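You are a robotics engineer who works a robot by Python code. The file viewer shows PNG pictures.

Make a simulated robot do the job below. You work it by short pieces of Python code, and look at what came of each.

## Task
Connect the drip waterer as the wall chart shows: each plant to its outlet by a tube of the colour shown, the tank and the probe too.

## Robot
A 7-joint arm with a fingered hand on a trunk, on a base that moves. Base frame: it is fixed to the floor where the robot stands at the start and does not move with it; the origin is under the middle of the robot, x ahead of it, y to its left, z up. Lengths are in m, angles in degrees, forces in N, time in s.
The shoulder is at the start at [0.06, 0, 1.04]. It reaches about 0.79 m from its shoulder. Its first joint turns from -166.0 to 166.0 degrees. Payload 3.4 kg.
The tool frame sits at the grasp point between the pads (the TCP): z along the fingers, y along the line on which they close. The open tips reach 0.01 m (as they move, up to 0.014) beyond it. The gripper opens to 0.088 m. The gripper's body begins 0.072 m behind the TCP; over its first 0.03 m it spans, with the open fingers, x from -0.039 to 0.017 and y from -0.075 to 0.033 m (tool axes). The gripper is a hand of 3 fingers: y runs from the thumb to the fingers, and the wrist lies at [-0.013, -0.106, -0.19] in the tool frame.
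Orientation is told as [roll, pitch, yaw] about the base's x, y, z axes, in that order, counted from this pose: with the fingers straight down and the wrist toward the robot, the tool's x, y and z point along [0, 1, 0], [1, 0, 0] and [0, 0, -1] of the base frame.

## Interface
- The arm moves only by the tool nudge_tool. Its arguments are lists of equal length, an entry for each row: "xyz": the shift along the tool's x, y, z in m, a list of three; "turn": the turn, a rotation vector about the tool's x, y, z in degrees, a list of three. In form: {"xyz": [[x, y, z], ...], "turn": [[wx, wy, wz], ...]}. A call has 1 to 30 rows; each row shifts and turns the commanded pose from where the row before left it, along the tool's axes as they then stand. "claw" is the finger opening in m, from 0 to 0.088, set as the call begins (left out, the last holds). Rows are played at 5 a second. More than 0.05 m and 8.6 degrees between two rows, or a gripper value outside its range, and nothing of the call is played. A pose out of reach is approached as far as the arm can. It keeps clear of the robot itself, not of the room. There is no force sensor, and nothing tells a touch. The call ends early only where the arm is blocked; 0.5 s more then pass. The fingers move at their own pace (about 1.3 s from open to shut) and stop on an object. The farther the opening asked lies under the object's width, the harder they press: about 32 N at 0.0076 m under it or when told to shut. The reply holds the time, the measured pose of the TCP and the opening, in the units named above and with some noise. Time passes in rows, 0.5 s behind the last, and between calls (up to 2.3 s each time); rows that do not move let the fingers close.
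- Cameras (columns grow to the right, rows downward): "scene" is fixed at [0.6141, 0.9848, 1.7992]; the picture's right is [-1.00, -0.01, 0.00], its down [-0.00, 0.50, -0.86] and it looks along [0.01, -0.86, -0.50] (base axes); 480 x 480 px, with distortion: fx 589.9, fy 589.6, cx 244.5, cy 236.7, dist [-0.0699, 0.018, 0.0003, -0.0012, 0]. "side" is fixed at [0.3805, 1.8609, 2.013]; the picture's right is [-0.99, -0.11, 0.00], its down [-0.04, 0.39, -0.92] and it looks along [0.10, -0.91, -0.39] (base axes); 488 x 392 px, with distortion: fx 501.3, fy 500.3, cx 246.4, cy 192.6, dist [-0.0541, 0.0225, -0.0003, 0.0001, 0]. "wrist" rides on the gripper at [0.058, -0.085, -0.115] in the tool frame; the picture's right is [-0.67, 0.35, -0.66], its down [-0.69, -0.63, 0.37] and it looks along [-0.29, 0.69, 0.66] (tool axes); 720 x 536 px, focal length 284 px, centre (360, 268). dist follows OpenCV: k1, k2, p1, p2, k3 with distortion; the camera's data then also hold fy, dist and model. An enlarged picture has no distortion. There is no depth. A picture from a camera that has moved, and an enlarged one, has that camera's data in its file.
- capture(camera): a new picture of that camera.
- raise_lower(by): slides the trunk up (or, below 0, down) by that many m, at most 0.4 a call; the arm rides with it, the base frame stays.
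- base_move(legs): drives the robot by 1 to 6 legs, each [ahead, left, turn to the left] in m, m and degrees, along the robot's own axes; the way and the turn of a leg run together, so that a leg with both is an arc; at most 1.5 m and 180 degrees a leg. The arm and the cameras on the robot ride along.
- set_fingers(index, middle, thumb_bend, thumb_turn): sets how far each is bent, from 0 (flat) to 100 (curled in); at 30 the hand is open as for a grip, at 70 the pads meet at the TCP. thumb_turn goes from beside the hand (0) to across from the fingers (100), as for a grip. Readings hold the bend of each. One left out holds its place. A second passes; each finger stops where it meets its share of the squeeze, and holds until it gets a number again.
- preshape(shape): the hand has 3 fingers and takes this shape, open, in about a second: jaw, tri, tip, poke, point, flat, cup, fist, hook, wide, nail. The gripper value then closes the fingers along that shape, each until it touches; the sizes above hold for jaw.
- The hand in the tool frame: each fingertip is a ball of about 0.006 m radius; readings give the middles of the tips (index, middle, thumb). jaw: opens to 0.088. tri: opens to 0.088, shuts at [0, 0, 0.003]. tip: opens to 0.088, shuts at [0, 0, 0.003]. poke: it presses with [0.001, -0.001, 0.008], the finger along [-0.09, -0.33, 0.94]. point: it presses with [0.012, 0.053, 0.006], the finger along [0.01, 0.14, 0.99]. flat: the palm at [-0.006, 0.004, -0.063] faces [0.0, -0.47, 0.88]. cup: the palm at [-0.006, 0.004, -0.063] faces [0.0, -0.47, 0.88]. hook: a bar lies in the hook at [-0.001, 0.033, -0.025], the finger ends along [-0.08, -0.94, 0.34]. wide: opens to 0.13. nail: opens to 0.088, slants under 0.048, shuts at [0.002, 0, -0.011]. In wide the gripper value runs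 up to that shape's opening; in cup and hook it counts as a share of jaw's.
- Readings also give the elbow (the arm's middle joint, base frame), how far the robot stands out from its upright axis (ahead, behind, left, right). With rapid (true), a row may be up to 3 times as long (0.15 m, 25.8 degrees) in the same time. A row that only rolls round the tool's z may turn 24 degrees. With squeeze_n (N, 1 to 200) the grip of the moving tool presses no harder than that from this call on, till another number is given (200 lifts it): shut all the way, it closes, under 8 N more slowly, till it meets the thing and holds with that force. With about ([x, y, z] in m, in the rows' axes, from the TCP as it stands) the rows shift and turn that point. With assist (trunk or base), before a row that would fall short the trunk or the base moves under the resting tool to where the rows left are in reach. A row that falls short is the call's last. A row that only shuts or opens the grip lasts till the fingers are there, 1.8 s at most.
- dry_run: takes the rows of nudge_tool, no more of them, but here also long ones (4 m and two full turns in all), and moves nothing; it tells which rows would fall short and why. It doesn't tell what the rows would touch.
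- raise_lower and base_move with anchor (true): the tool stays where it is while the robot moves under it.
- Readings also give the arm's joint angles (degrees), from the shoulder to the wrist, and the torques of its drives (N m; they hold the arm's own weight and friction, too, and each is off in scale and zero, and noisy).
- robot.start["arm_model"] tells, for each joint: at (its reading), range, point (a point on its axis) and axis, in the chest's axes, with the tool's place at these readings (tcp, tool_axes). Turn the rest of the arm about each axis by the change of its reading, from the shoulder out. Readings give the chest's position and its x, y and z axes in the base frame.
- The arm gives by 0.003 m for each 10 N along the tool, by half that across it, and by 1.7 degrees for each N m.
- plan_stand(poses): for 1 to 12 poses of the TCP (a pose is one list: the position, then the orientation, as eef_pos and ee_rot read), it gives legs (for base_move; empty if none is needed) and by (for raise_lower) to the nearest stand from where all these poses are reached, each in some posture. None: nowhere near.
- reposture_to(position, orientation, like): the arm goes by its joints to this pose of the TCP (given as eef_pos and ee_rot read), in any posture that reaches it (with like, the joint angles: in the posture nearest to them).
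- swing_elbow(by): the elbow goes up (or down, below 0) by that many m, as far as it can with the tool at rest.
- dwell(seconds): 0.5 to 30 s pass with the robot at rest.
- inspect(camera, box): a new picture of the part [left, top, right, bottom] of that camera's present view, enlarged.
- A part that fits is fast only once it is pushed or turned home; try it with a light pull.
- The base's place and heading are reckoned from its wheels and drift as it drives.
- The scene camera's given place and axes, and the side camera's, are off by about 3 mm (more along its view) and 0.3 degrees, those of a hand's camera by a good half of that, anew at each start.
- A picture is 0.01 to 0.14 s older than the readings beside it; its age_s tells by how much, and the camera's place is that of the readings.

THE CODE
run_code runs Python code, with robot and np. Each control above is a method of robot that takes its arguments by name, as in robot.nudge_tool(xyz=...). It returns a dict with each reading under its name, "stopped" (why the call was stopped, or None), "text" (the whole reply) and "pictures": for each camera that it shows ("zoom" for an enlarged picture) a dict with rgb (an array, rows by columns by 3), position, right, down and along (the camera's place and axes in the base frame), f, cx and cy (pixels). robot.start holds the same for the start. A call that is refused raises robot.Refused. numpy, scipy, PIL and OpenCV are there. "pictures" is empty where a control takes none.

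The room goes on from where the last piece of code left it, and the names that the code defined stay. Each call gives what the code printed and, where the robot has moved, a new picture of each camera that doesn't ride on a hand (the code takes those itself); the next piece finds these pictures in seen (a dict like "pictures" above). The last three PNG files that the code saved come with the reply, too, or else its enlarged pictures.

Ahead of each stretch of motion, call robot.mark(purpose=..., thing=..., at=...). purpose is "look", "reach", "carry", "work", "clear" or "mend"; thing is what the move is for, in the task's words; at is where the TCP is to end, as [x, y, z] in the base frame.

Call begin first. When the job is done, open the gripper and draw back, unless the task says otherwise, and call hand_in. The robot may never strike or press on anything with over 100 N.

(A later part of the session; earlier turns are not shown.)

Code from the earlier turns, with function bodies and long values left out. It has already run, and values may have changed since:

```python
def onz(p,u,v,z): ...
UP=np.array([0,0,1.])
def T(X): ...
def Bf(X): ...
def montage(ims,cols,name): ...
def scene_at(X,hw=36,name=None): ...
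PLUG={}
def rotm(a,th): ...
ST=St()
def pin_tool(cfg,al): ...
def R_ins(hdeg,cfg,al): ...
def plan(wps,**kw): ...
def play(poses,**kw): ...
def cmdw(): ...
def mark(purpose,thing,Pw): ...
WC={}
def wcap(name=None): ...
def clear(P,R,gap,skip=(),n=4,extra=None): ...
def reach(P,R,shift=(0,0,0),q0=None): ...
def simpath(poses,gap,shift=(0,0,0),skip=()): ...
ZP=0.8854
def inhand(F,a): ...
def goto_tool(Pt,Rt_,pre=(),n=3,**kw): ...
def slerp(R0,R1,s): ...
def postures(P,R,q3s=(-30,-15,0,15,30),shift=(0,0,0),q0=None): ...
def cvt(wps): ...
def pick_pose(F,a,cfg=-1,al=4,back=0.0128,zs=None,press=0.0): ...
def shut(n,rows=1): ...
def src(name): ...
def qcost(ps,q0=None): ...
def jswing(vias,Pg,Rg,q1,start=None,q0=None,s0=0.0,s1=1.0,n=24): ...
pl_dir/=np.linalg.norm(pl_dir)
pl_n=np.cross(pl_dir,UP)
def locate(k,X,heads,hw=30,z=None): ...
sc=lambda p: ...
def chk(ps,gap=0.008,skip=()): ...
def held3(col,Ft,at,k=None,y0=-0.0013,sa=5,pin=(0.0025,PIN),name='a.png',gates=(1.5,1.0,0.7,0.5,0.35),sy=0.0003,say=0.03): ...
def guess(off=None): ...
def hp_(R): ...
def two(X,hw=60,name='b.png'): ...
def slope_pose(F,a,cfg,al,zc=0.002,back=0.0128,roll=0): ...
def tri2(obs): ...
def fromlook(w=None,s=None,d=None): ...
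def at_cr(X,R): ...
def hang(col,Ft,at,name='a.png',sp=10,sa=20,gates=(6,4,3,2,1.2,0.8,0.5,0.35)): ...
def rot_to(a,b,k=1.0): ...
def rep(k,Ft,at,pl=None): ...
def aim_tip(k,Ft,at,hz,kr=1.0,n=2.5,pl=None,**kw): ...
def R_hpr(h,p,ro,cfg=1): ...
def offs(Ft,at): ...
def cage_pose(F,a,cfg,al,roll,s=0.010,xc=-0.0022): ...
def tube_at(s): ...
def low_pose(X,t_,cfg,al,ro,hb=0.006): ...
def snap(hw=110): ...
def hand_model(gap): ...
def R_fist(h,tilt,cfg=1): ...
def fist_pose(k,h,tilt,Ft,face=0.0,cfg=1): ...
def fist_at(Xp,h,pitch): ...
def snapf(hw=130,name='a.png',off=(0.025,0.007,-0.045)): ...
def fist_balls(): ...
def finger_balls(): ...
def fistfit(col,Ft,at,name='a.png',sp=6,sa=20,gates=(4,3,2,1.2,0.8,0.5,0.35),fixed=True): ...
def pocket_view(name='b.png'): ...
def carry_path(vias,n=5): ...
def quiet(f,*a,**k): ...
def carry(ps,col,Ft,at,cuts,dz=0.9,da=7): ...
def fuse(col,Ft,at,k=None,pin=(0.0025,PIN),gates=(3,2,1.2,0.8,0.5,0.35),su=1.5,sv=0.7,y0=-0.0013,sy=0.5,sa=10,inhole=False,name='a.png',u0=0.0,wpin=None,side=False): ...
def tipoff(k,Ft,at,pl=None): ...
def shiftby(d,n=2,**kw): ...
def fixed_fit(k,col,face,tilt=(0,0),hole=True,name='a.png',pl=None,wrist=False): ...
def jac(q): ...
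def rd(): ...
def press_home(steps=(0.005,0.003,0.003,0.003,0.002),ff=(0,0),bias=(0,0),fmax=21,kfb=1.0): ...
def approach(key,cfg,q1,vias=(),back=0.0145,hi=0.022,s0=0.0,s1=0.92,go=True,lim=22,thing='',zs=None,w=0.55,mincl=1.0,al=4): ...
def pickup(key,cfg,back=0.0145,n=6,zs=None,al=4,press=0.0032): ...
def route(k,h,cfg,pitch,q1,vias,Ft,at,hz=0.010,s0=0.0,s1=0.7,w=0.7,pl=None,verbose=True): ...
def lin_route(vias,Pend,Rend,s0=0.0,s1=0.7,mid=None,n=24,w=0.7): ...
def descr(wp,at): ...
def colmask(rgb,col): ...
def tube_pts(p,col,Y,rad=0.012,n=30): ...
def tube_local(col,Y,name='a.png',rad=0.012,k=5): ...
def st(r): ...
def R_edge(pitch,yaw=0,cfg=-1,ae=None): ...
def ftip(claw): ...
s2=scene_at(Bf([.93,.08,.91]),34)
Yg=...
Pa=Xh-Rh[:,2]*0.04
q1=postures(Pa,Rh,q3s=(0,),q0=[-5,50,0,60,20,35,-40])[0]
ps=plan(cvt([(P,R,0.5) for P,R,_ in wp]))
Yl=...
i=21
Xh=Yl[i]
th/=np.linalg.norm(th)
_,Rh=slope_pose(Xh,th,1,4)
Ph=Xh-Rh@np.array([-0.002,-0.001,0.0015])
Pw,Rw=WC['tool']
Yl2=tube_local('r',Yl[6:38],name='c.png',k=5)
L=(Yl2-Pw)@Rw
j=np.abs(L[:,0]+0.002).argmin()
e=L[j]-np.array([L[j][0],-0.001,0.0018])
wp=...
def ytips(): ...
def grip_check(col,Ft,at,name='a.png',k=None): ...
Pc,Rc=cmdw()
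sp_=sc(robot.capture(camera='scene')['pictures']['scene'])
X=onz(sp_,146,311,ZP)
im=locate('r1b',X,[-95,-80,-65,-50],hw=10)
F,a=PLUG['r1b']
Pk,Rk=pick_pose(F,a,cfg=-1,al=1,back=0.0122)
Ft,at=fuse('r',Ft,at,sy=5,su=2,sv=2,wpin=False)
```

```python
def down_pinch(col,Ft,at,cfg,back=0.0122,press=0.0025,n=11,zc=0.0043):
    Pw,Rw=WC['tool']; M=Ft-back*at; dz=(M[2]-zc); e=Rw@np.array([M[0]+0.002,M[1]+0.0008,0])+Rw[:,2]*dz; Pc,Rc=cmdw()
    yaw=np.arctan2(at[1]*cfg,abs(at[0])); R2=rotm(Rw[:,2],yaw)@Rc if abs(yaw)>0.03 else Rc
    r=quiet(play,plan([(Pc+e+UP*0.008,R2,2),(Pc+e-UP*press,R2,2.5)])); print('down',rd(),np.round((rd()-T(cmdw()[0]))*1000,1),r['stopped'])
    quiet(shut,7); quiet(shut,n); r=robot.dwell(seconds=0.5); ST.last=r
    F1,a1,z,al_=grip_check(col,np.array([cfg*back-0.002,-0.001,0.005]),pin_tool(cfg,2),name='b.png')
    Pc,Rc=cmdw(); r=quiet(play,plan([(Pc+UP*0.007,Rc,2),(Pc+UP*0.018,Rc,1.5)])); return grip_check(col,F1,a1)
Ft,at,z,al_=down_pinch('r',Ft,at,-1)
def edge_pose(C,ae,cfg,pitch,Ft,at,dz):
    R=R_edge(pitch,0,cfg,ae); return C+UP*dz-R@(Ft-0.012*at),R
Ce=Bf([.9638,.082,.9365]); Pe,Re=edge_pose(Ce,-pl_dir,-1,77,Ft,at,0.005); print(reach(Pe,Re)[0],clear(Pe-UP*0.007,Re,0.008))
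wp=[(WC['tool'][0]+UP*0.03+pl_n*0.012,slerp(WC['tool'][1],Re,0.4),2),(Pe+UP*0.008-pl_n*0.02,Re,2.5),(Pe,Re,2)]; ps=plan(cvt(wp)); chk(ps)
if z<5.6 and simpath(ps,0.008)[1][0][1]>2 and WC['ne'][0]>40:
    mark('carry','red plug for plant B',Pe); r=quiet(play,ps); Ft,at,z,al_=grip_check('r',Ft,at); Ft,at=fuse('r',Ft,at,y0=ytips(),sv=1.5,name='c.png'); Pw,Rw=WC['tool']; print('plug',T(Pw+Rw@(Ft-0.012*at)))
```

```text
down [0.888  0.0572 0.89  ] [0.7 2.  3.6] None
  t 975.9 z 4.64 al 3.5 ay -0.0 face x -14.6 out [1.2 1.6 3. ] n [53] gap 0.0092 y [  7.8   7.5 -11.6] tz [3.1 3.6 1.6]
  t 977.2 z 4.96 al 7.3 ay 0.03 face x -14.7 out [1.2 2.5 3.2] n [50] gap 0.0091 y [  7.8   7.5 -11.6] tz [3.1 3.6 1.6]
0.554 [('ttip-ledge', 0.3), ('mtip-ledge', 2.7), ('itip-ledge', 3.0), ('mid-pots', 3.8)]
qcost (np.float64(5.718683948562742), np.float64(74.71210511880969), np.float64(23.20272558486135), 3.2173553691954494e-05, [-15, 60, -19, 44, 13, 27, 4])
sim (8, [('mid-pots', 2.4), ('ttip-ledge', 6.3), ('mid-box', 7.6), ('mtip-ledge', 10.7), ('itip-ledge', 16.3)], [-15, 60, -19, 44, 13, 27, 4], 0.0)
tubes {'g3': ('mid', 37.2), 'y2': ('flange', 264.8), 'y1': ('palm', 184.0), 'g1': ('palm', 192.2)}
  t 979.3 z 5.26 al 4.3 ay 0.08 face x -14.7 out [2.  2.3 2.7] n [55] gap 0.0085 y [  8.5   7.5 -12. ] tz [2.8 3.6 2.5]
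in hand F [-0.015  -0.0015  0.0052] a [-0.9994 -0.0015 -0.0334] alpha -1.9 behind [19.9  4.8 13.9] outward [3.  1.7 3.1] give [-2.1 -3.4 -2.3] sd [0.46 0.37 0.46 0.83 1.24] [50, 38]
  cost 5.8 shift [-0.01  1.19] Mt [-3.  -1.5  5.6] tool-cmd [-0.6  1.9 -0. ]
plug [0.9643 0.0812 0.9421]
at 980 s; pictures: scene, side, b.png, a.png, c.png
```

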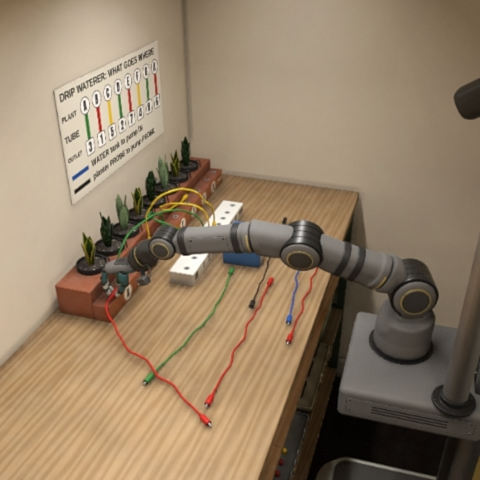

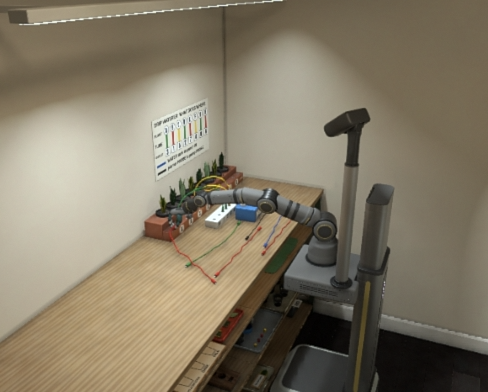

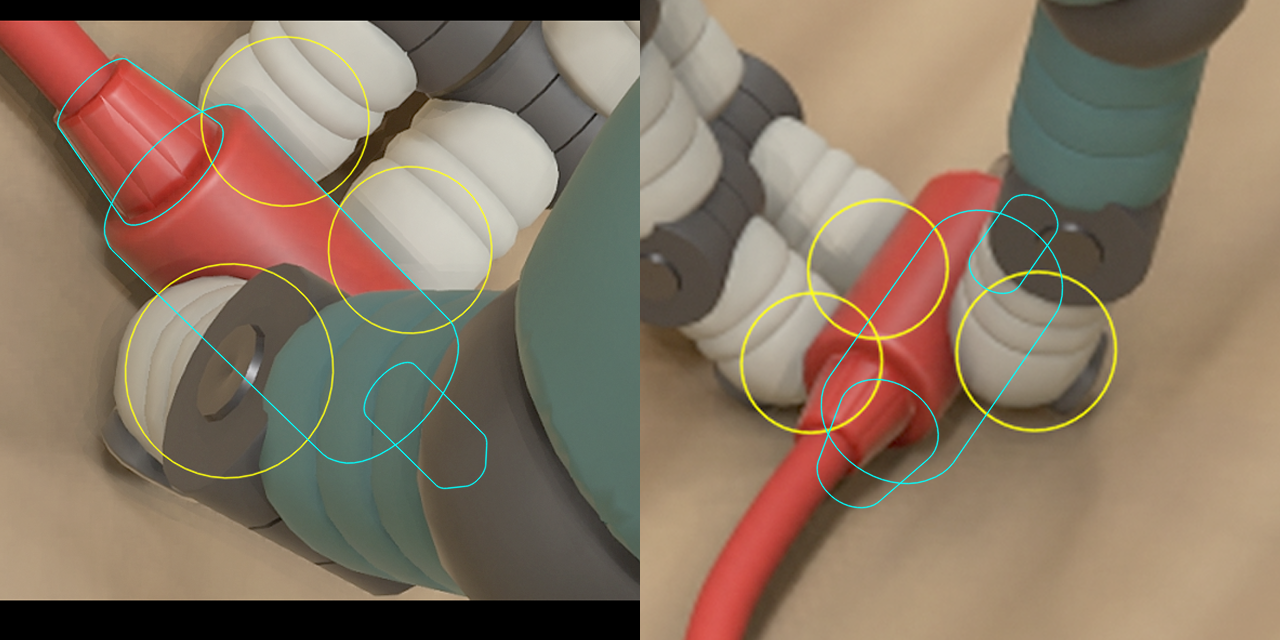

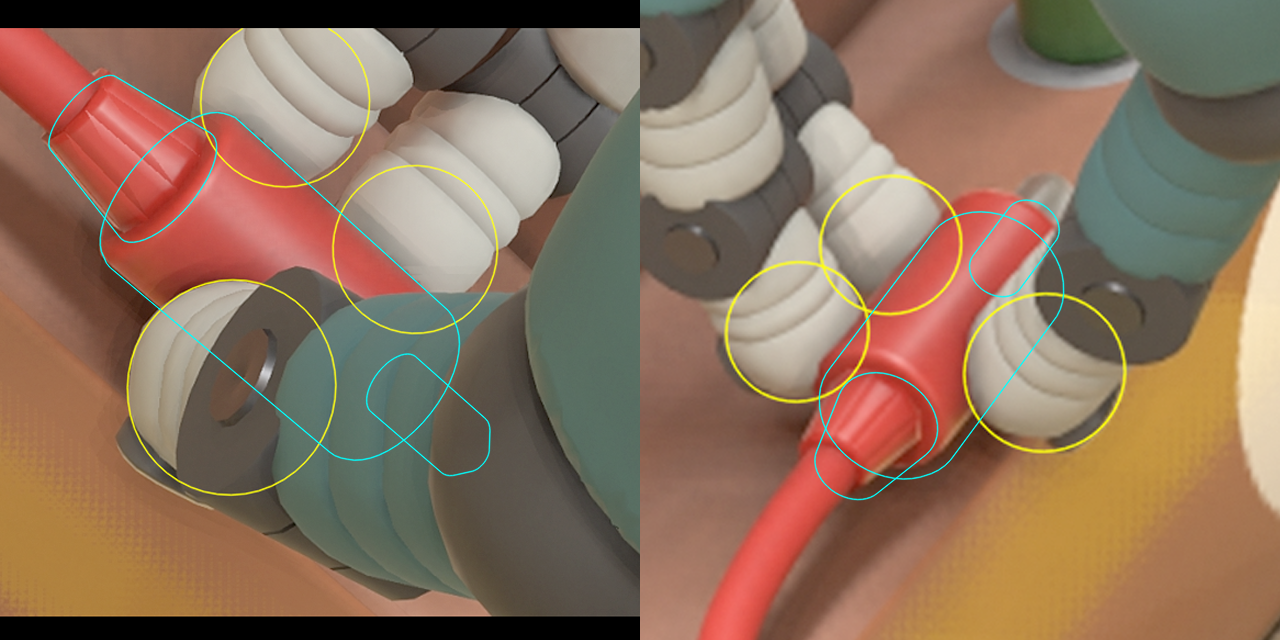

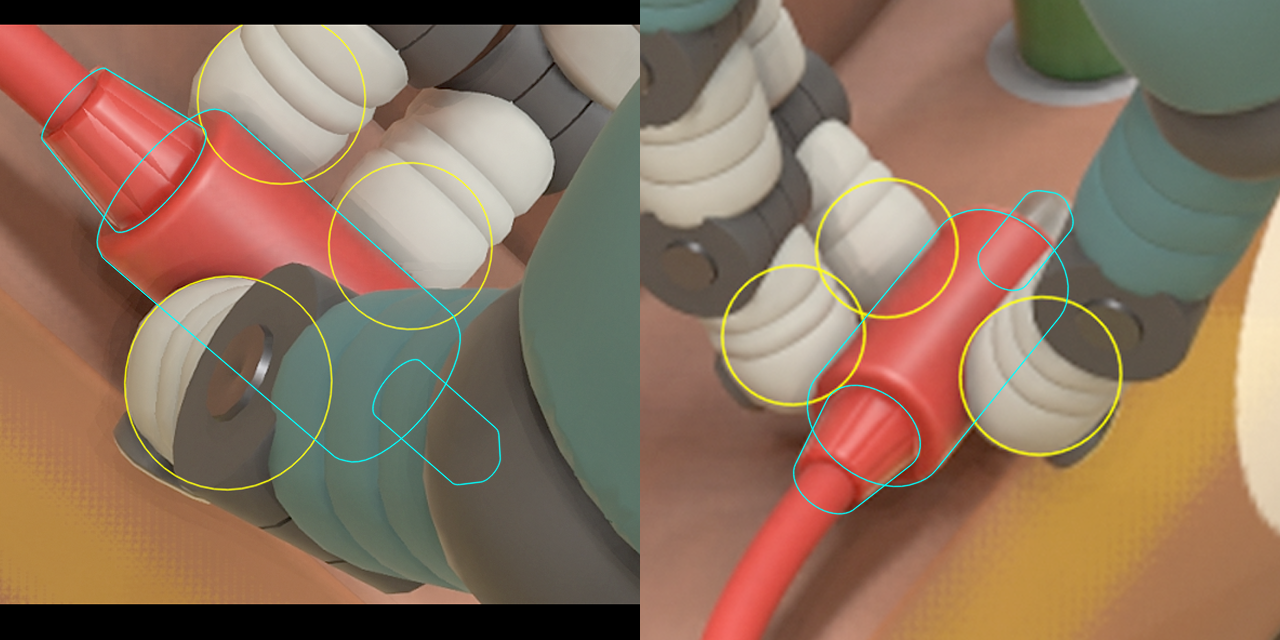

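```python
def edge_press(col,Ft,at,first,ztar=3.1,nmax=5,n=10,step=0.0015):
    r=shiftby(first,2); r=shiftby(-UP*0.0015,1,claw=0.0,squeeze_n=3); tot=0.0015
    for i in range(nmax):
        Ft,at,z,al_=grip_check(col,Ft,at,name='b.png')
        if z<=ztar or WC['ne'][0]<35: break
        s=step if z-ztar>0.6 else step*0.6; r=shiftby(-UP*s,1); tot+=s
    print('pressed',tot,rd()); r=shiftby(UP*max(0,tot-0.003),1); quiet(shut,6); r=shiftby(UP*0.012,2,claw=0.0,squeeze_n=n); return grip_check(col,Ft,at)
Ft,at,z,al_=edge_press('r',Ft,at,Bf([-0.0015,0,-0.0056])); Ft,at=fuse('r',Ft,at,y0=ytips(),sv=1.5,name='c.png')
```

```text
t 982.2 z 6.8 al -0.2 ay -0.0 face x -14.9 out [4.  2.5 4.4] n [51] gap 0.0089 y [  8.5   8.3 -12.6] tz [2.8 4.3 2.4]
  t 983.0 z 6.51 al 1.4 ay 0.02 face x -14.6 out [2.7 3.3 3.5] n [54] gap 0.0085 y [  9.1   8.9 -12.9] tz [3.7 3.4 3. ]
  t 983.9 z 5.19 al 3.1 ay 0.03 face x -14.5 out [1.1 2.2 2.5] n [60] gap 0.0089 y [  9.1   8.9 -13.2] tz [3.7 3.4 2.7]
  t 984.6 z 4.78 al 1.5 ay 0.01 face x -14.5 out [0.9 1.6 2.1] n [64] gap 0.009 y [  9.1   8.9 -13.2] tz [3.7 3.4 2.7]
  t 985.5 z 2.18 al 2.7 ay 0.02 face x -14.5 out [-2.1 -0.9  0.2] n [75] gap 0.0095 y [  9.7   8.9 -13.2] tz [4.  3.4 1.9]
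pressed 0.0075 [0.965  0.0841 0.9381]
  t 988.2 z 1.49 al 4.7 ay -0.01 face x -14.0 out [-2.  -0.3  0.3] n [70] gap 0.0088 y [  7.9   7.7 -12.9] tz [2.9 2.5 1. ]
in hand F [-0.0142 -0.0027  0.0019] a [-0.9979 -0.0615  0.0195] alpha 1.1 behind [21.1  5.9 15.1] outward [-1.4 -0.7  0.6] give [-3.1 -2.4 -2.1] sd [0.42 0.34 0.39 0.64 0.95] [64, 62]
  cost 5.7 shift [-0.14  1.74] Mt [-2.3 -2.   1.7] tool-cmd [-0.4  1.7  0.4]
at 988 s; pictures: scene, side, b.png, a.png, c.png
```

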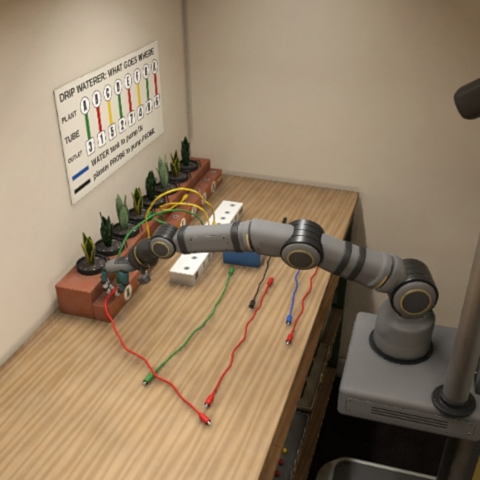

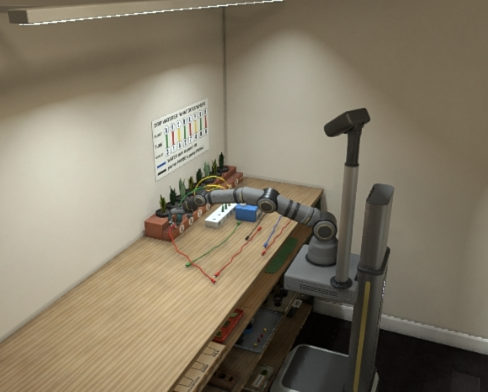

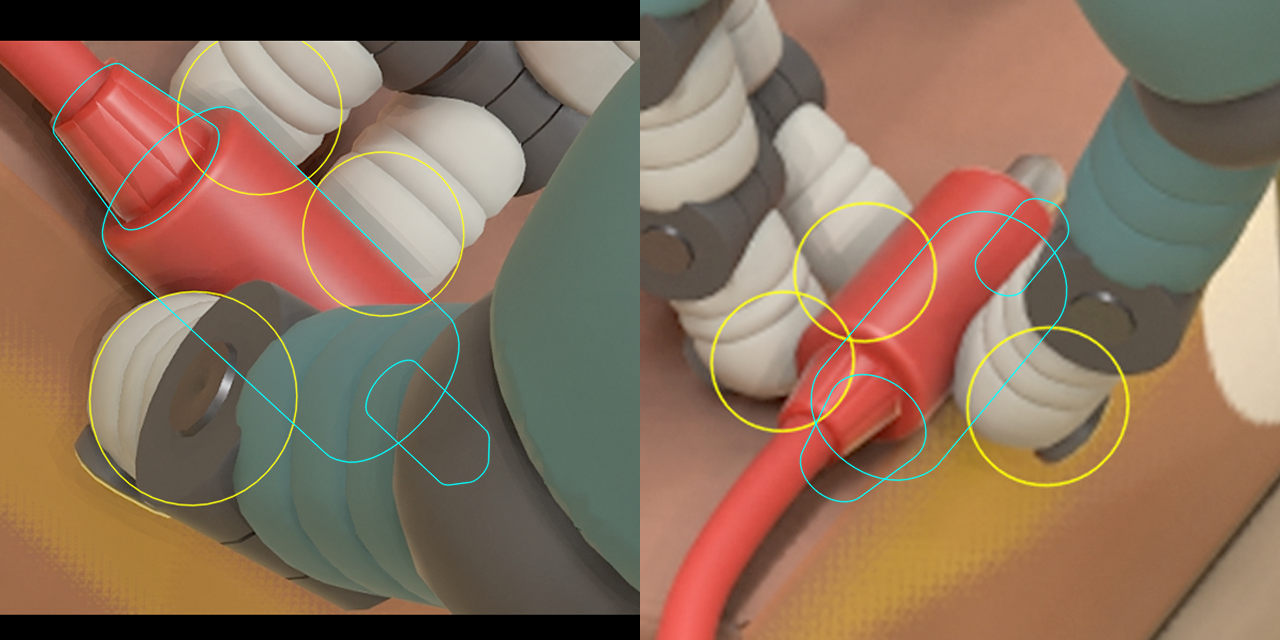

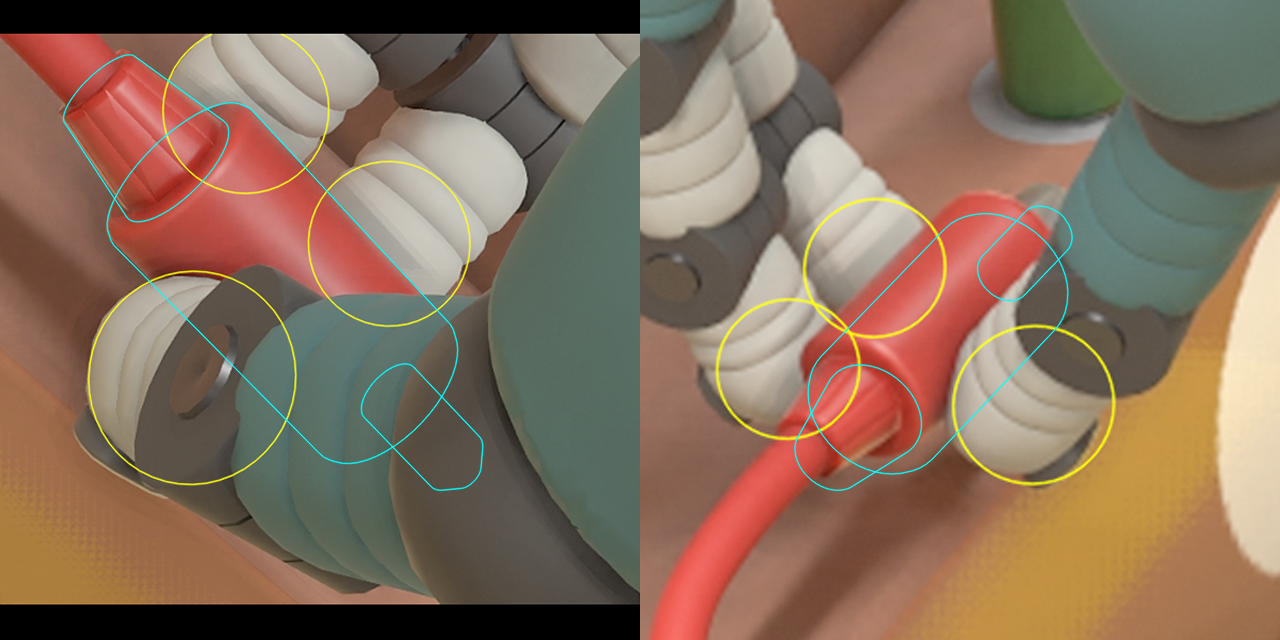

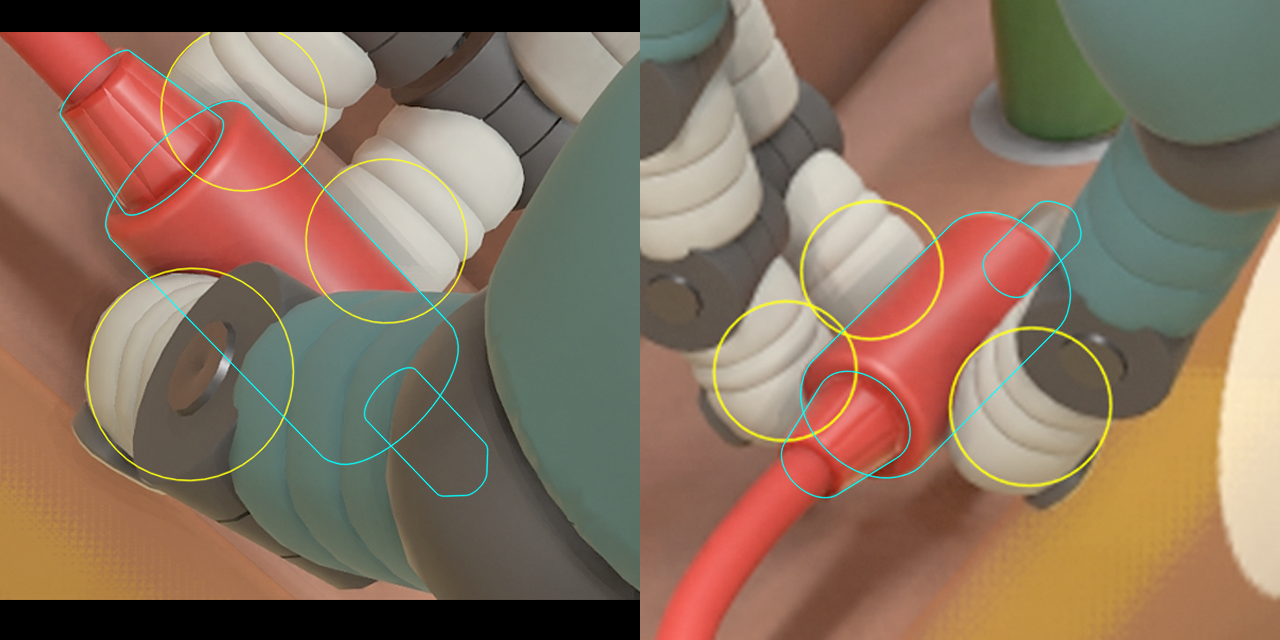

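```python
vias=[(0.2,Bf([.925,.07,.97])),(0.45,Bf([.895,.0,.99])),(0.7,Bf([.91,-.06,.985])),(0.92,Bf([.972,-.073,.975]))]
ps,Pend,wp=route('B',-3,-1,5,[-5,64,0,58,62,-48,40],vias,Ft,at,w=0.55,s0=0.05,s1=0.75,hz=0.008)
if qcost(ps)[0]<20 and simpath(ps,0.008)[1][0][1]>2 and qcost(ps)[3]<0.001:
    n=len(ps); Ft,at=carry(ps,'r',Ft,at,[int(n*0.5)],dz=2.2,da=16); two(Bf([.93,-.02,1.0]),55)
```

```text
hand [[31, 73, 13], [40, 64, 13], [35, 51, 12], [26, 40, 10], [18, 32, 8], [6, 21, 4], [-3, 5, 0], [-3, 5, 0], [-3, 5, 0]]
plug [(-101, 13), (-109, 24), (-124, 38), (-139, 50), (-151, 59), (-171, 70), (135, 85), (135, 85), (135, 85)]
qcost (np.float64(7.7196686444099925), np.float64(380.3936535581053), np.float64(0.16238666276838326), 3.881130609721058e-05, [-11, 67, -12, 58, 72, -47, 42])
sim (23, [('mid-pots', 10.3), ('ttip-box', 11.5), ('ttip-pots', 12.5), ('itip-box', 13.2), ('mtip-box', 14.0)], [-11, 67, -12, 58, 72, -47, 42], 0.0)
tubes {'g3': ('mid', 32.3), 'y2': ('mid', 144.6), 'y1': ('mid', 49.6), 'g1': ('index', 65.0)}
  t 988.2 z 1.44 al 3.9 ay -0.02 face x -14.0 out [-2.  -0.5  0.3] n [69] gap 0.0088 y [  7.9   7.7 -12.9] tz [2.9 2.5 1. ]
  t 990.9 z 2.23 al 3.1 ay 0.02 face x -14.8 out [-1.4  0.2  0.4] n [65] gap 0.0072 y [  8.1   7.7 -11.6] tz [3.3 2.5 1.7]
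  t 994.1 z 3.7 al 5.2 ay -0.03 face x -16.5 out [1.4 3.3 3.3] n [5] gap 0.0047 y [ 4.1  3.5 -2.9] tz [1.8 1.1 0.2]
halt at row 23 of 23 None
t 994.1 stopped None TCP(dtz) [ 0.984  -0.078   0.9628] off cmd mm [1.3 0.5 1.4] deg [ 0.2  0.  -0.3] gap 0.0047
  q [-10.1, 67.7, -10.7, 57.0, 71.6, -47.2, 41.0] tq [0.38, -13.57, -0.85, -6.45, -0.41, -0.49, 0.06] elbow [0.5212 0.0347 1.1106] tips [[0.0042, 0.0041, 0.0018], [-0.0091, 0.0035, 0.0011], [0.0005, -0.0029, 0.0002]] [71.0, 71.0, 67.0, 100.0]
at 998 s; pictures: scene, side, a.png, b.png
```

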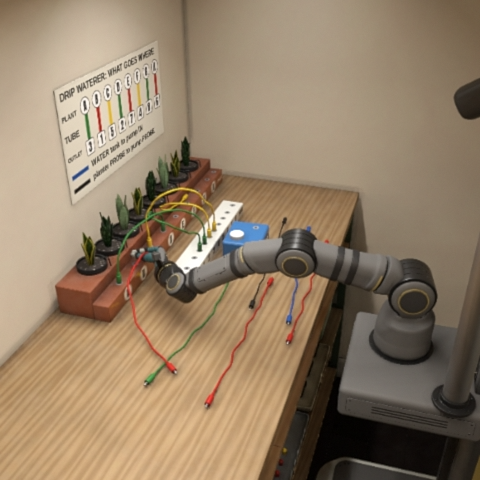

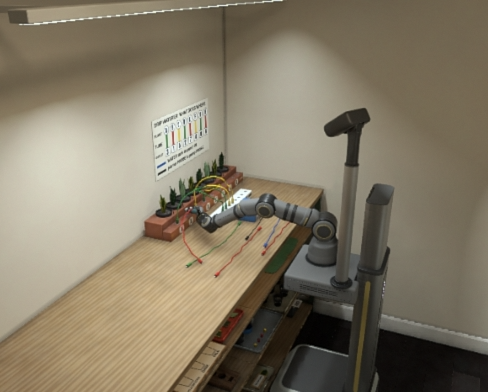

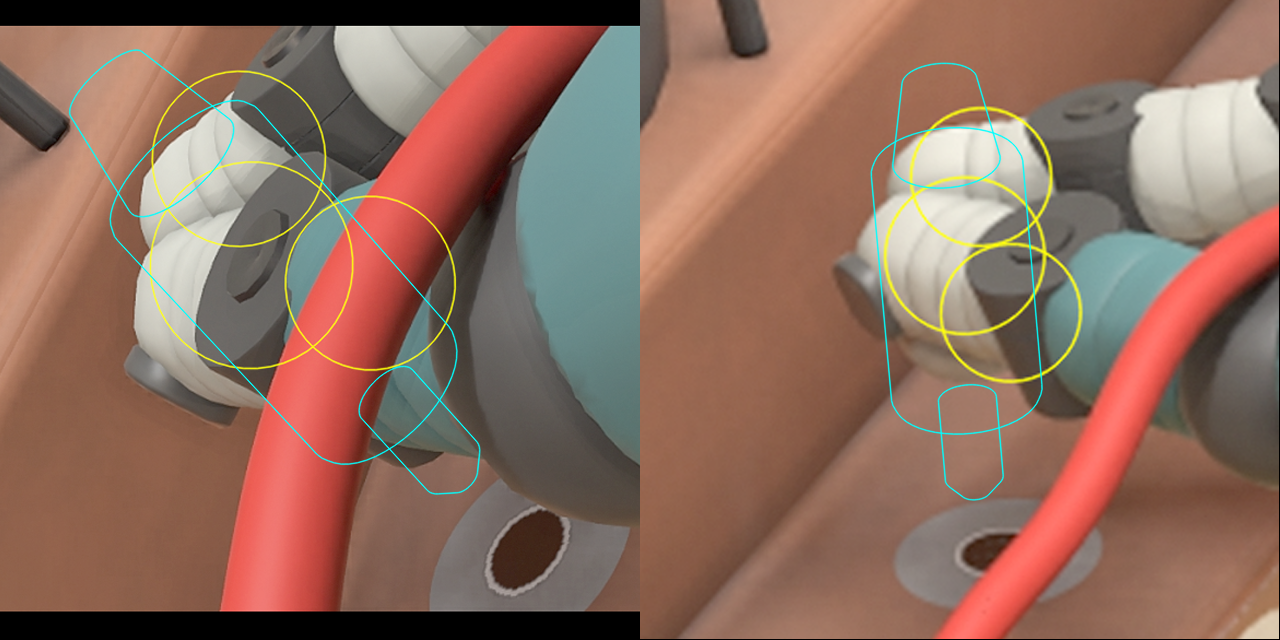

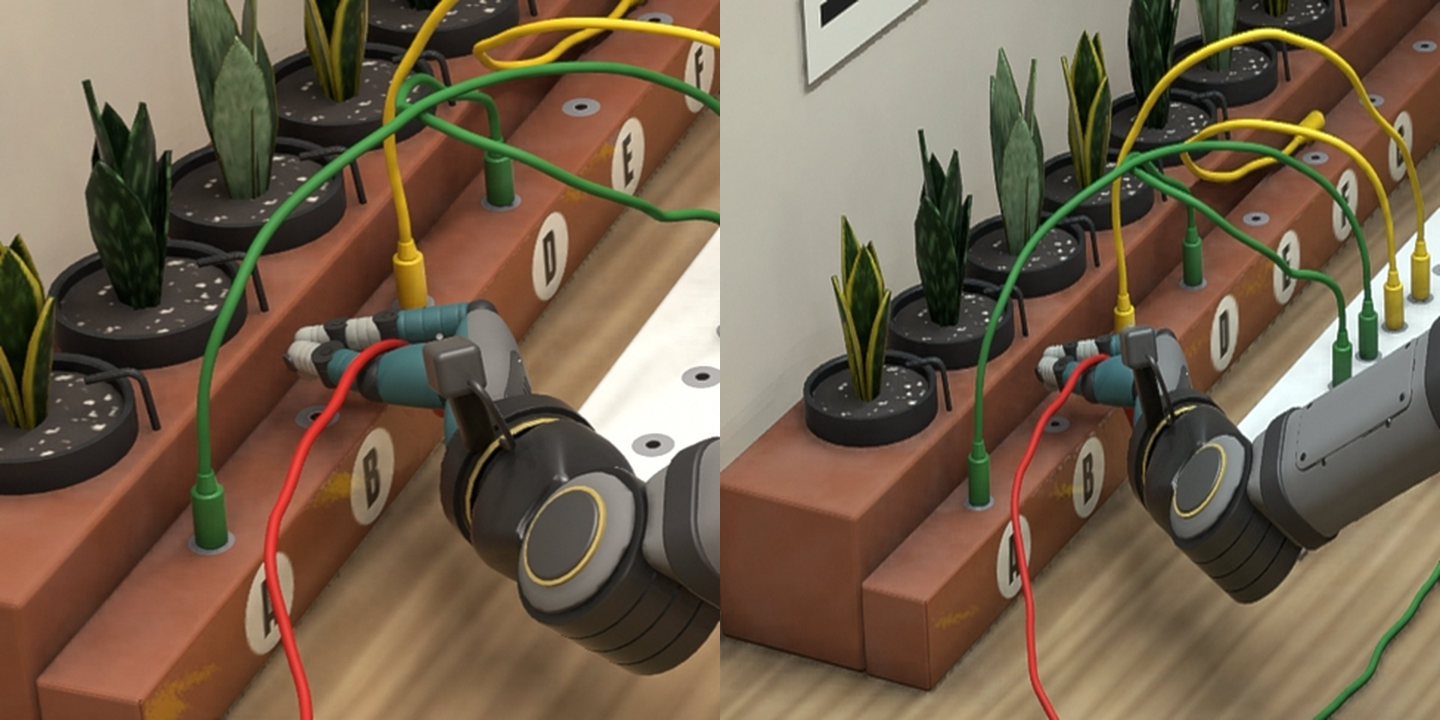

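```python
import inspect as _i
for n in ['two','look3','tri2','hang','scene_at','side_at','wcap','sc','tube_local','slope_pose','down_pinch','approach','carry','route']:
    try:
        s=src(n); print(s[:1500]); print('-----')
    except Exception as e: print(n,e)
```

```text
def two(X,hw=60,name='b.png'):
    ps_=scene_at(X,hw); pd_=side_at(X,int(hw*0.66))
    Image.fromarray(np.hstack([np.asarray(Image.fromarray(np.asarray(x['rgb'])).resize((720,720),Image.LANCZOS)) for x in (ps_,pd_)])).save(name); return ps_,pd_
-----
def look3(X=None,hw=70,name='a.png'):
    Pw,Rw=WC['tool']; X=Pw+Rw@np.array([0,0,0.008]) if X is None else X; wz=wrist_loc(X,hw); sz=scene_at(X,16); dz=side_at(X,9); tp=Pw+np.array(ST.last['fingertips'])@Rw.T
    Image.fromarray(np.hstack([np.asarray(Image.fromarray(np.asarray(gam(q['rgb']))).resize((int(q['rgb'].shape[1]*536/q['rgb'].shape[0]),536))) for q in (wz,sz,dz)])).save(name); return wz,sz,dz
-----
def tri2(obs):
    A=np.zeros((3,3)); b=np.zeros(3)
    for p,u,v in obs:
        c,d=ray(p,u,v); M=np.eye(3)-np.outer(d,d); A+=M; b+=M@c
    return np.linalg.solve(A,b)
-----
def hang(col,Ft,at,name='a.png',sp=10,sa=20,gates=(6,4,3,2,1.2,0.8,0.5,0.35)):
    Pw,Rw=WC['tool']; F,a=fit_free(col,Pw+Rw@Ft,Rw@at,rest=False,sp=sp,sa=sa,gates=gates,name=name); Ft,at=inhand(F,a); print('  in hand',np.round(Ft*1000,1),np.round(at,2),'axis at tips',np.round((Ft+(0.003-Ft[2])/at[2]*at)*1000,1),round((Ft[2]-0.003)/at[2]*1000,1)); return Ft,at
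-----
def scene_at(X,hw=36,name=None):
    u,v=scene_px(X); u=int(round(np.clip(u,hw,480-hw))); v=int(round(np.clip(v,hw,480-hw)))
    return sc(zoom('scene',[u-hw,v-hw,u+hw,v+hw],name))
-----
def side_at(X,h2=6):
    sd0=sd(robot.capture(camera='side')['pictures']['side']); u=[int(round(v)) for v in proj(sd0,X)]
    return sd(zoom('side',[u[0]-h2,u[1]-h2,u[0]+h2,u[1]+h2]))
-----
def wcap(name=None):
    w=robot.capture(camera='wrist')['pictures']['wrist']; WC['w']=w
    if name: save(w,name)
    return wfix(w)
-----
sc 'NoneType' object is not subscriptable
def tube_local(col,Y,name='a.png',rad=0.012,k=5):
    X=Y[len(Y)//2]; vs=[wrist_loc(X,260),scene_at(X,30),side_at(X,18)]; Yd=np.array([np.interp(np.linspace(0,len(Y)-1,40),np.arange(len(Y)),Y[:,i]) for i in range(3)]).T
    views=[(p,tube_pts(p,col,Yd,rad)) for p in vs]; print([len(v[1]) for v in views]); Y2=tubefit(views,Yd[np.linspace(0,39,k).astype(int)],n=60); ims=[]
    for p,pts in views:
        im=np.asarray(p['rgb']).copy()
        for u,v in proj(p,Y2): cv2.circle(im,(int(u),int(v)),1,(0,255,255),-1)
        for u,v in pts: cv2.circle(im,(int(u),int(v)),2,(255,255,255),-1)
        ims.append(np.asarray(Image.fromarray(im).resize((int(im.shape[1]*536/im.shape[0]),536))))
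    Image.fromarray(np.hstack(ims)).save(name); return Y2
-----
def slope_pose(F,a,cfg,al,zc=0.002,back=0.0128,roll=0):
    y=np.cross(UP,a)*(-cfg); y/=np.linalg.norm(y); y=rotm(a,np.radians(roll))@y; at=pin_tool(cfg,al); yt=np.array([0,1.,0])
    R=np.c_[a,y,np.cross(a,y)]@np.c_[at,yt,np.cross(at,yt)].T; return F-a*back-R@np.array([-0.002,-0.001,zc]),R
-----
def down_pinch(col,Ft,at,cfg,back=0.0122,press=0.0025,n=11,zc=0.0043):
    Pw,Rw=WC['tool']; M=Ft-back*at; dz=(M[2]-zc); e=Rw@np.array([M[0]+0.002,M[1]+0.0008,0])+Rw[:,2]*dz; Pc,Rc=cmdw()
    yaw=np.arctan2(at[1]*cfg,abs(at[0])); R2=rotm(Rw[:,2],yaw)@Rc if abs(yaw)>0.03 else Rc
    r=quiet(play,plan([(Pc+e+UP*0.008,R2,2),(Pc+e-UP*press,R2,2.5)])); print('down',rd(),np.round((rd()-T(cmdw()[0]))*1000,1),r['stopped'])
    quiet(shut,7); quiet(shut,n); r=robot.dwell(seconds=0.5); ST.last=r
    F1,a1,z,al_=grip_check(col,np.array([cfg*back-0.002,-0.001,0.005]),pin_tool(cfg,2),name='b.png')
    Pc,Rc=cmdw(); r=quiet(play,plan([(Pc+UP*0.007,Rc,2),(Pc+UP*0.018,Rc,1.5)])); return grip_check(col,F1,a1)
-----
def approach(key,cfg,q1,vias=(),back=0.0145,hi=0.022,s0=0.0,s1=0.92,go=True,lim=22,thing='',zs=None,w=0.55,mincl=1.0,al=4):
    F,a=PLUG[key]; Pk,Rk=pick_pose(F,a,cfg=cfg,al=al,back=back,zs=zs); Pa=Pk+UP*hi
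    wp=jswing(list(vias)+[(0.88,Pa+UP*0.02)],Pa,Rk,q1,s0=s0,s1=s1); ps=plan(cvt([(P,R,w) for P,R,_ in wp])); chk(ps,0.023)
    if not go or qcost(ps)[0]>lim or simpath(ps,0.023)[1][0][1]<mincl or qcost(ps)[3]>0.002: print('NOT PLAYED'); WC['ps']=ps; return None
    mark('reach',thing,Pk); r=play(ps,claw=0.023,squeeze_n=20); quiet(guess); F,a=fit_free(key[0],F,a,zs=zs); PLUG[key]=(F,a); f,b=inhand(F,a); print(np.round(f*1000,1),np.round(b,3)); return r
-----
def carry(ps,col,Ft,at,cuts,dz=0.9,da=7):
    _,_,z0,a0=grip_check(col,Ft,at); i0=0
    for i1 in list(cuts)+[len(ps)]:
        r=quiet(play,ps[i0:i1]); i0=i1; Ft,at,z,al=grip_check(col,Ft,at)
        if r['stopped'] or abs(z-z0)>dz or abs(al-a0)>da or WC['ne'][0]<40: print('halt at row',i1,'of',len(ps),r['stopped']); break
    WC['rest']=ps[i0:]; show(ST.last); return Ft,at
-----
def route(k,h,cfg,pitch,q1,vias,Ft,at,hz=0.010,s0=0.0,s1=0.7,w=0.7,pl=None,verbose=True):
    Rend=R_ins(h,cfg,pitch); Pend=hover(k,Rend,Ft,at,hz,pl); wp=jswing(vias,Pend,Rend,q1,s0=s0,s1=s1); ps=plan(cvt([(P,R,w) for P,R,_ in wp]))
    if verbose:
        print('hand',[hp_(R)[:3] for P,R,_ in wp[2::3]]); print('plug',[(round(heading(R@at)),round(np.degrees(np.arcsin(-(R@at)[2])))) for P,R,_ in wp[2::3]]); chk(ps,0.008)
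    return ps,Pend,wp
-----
at 998 s; pictures: none, as the robot has not moved
```

```python
w=wcap('c.png'); Pw,Rw=WC['tool']; print(np.round(T(Pw),4),hp_(Rw)); print(ST.last['text'][:1200])
two(Bf([.95,-.05,.93]),70,'b.png')
```

```text
[ 0.9817 -0.076   0.9604] [-3, 5, 0, -183]
clock: 994.1
eef_pos: [0.9113, -0.3528, 0.9628]
ee_rot: [84.9, 0.1, -109.9]
finger_gap: 0.0047
shape: jaw
bend: [71.0, 71.0, 67.0, 100.0]
fingertips: [[0.0042, 0.0041, 0.0018], [-0.0091, 0.0035, 0.0011], [0.0005, -0.0029, 0.0002]]
joint angles: [-10.1, 67.7, -10.7, 57.0, 71.6, -47.2, 41.0]
joint torques: [0.38, -13.57, -0.85, -6.45, -0.41, -0.49, 0.06]
elbow: [0.501, -0.1109, 1.1106]
joints allow a turn about the tool's z of: [210.0, -360.0]
trunk travel left (down, up): [-0.517, 0.073]
robot x, y, heading: [0.1954, -0.0577, -17.1]
stands out: [0.784, 0.27, 0.278, 0.256]
chest position: [0.1939, -0.0576, 1.0437]
chest axes: [[0.9566, -0.2915, -0.0002], [0.2915, 0.9566, -0.0006], [0.0004, 0.0005, 1.0]]
at 1001 s; pictures: c.png, b.png
```

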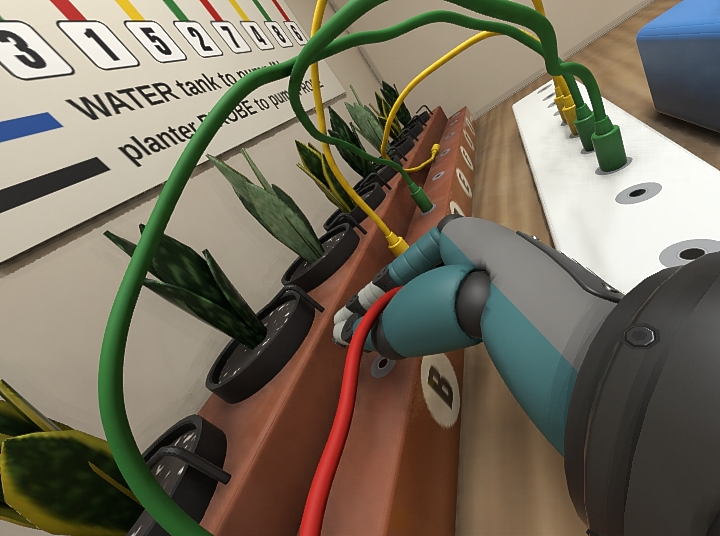

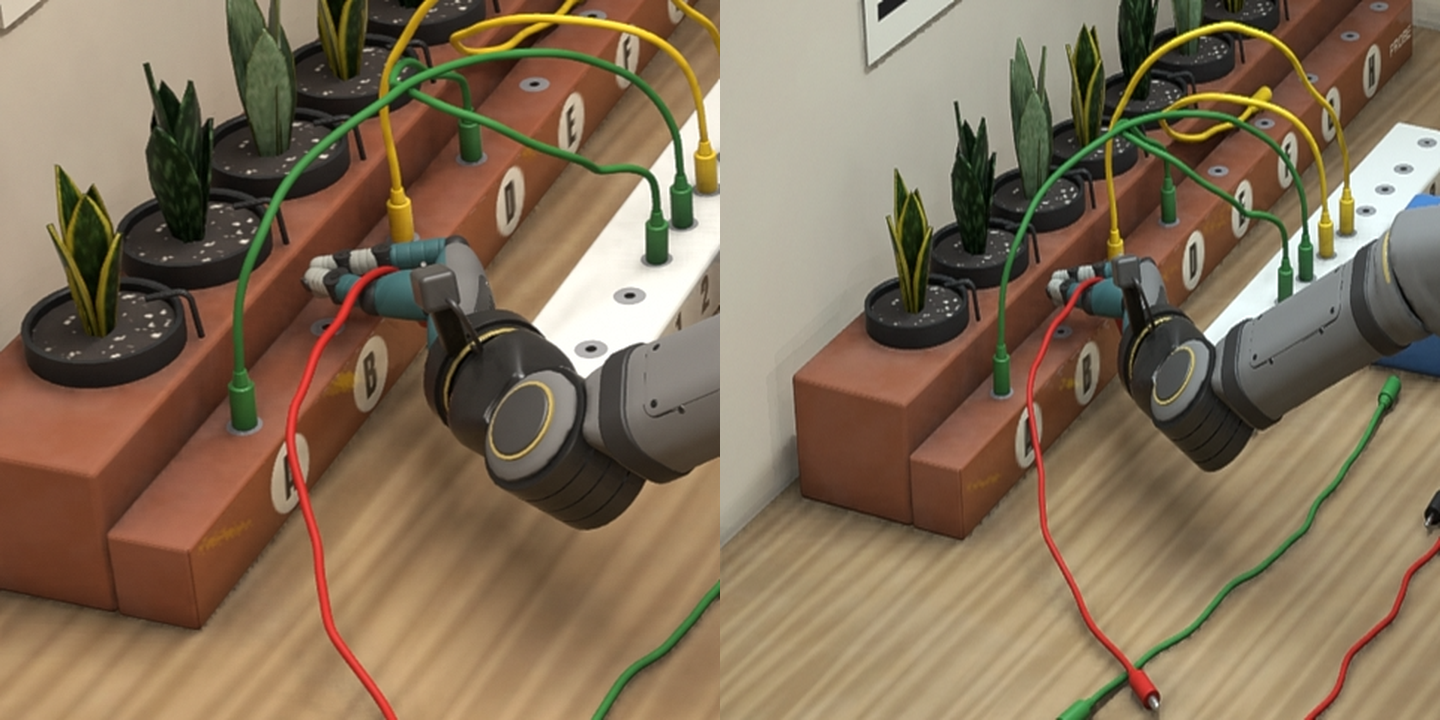

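```python
X=Pw+Rw@np.array([0.0,0,-0.03]); two(X,26,'b.png'); 
for n in ['cage_pose','pick_pose','R_ins','pin_tool','grip_check','fistfit','fist_at','pocket_view','hover','chk','jswing','cvt','plan','play','shut','goto_tool']:
    try:
        s=src(n); print(s[:900]); print('-----')
    except Exception as e: print(n,e)
```

```text
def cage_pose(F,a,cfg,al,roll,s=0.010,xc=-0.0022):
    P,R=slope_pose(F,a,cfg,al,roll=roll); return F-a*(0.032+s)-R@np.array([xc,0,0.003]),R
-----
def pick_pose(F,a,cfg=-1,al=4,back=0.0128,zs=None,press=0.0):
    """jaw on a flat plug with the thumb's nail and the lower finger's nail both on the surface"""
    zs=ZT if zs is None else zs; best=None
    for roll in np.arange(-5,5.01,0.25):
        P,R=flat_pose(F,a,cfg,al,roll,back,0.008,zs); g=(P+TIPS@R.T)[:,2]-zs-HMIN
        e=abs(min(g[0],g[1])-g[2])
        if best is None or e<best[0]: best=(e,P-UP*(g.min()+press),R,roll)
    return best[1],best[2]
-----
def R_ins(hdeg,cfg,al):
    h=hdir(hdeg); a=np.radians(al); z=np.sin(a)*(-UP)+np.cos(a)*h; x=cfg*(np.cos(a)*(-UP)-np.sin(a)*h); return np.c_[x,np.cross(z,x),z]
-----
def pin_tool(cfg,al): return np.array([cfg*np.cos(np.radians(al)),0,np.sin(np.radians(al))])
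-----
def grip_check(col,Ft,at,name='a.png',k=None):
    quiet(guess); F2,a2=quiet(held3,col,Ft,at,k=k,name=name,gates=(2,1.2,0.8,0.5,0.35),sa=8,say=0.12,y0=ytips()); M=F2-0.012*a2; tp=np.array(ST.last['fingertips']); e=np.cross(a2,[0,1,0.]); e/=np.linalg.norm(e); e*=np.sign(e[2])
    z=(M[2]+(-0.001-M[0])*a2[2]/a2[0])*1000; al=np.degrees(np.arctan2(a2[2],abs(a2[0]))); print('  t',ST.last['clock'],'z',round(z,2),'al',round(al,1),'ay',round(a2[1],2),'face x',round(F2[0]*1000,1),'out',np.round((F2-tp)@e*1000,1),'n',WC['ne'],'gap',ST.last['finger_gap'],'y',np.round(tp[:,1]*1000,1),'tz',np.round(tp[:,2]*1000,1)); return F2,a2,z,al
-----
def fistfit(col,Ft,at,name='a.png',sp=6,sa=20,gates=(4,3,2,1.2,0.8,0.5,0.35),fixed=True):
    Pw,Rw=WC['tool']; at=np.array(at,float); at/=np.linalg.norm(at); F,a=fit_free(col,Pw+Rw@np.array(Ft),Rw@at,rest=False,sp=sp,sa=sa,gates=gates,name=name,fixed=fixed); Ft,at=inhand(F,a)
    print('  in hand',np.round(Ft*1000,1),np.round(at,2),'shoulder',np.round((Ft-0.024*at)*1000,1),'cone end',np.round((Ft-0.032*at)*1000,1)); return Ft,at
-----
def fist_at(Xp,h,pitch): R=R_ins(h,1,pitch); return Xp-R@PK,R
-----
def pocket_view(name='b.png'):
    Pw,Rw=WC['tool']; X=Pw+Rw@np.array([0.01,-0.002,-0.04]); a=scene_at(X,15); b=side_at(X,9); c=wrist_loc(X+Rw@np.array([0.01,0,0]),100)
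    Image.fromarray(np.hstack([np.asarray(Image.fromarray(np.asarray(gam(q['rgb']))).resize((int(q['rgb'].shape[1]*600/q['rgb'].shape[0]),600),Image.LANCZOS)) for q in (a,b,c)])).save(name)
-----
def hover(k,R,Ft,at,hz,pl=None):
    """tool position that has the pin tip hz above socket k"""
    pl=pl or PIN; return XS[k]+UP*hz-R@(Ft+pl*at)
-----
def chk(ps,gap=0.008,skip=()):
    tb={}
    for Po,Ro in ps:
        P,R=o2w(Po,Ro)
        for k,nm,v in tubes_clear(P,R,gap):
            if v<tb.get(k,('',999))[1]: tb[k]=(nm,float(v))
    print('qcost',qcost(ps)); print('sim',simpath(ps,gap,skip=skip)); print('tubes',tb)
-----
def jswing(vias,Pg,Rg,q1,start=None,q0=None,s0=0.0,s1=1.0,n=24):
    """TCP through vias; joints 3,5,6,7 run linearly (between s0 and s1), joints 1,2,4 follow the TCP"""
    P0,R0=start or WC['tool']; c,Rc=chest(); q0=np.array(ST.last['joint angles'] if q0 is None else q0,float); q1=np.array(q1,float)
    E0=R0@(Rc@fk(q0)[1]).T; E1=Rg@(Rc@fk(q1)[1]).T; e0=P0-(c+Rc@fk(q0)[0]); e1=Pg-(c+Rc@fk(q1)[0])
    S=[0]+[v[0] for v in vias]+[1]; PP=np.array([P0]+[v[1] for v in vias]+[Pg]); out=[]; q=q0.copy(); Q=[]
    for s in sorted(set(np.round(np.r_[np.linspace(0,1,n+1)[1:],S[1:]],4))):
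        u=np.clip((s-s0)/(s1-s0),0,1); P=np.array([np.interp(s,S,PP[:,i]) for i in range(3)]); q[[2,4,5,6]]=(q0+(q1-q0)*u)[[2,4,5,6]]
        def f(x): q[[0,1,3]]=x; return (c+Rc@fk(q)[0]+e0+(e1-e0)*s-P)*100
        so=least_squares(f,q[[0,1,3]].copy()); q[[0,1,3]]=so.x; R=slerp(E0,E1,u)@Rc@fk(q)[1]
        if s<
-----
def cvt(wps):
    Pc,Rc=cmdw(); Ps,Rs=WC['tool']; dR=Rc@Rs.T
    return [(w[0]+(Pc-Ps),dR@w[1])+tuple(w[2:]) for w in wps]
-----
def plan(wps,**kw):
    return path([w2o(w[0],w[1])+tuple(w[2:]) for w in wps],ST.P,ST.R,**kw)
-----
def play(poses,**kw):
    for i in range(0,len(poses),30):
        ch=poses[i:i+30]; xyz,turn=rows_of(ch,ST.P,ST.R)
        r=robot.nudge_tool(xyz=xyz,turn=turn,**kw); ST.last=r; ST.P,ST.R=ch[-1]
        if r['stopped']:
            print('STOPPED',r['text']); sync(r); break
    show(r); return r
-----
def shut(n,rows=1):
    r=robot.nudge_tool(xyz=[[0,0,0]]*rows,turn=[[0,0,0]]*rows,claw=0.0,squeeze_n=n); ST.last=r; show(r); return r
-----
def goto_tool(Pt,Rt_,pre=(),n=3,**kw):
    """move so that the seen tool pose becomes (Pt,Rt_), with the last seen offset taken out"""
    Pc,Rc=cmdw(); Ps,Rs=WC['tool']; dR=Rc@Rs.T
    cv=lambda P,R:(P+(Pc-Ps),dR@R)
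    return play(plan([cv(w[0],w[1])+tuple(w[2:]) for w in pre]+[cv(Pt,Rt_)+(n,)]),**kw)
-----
at 1004 s; pictures: b.png
```

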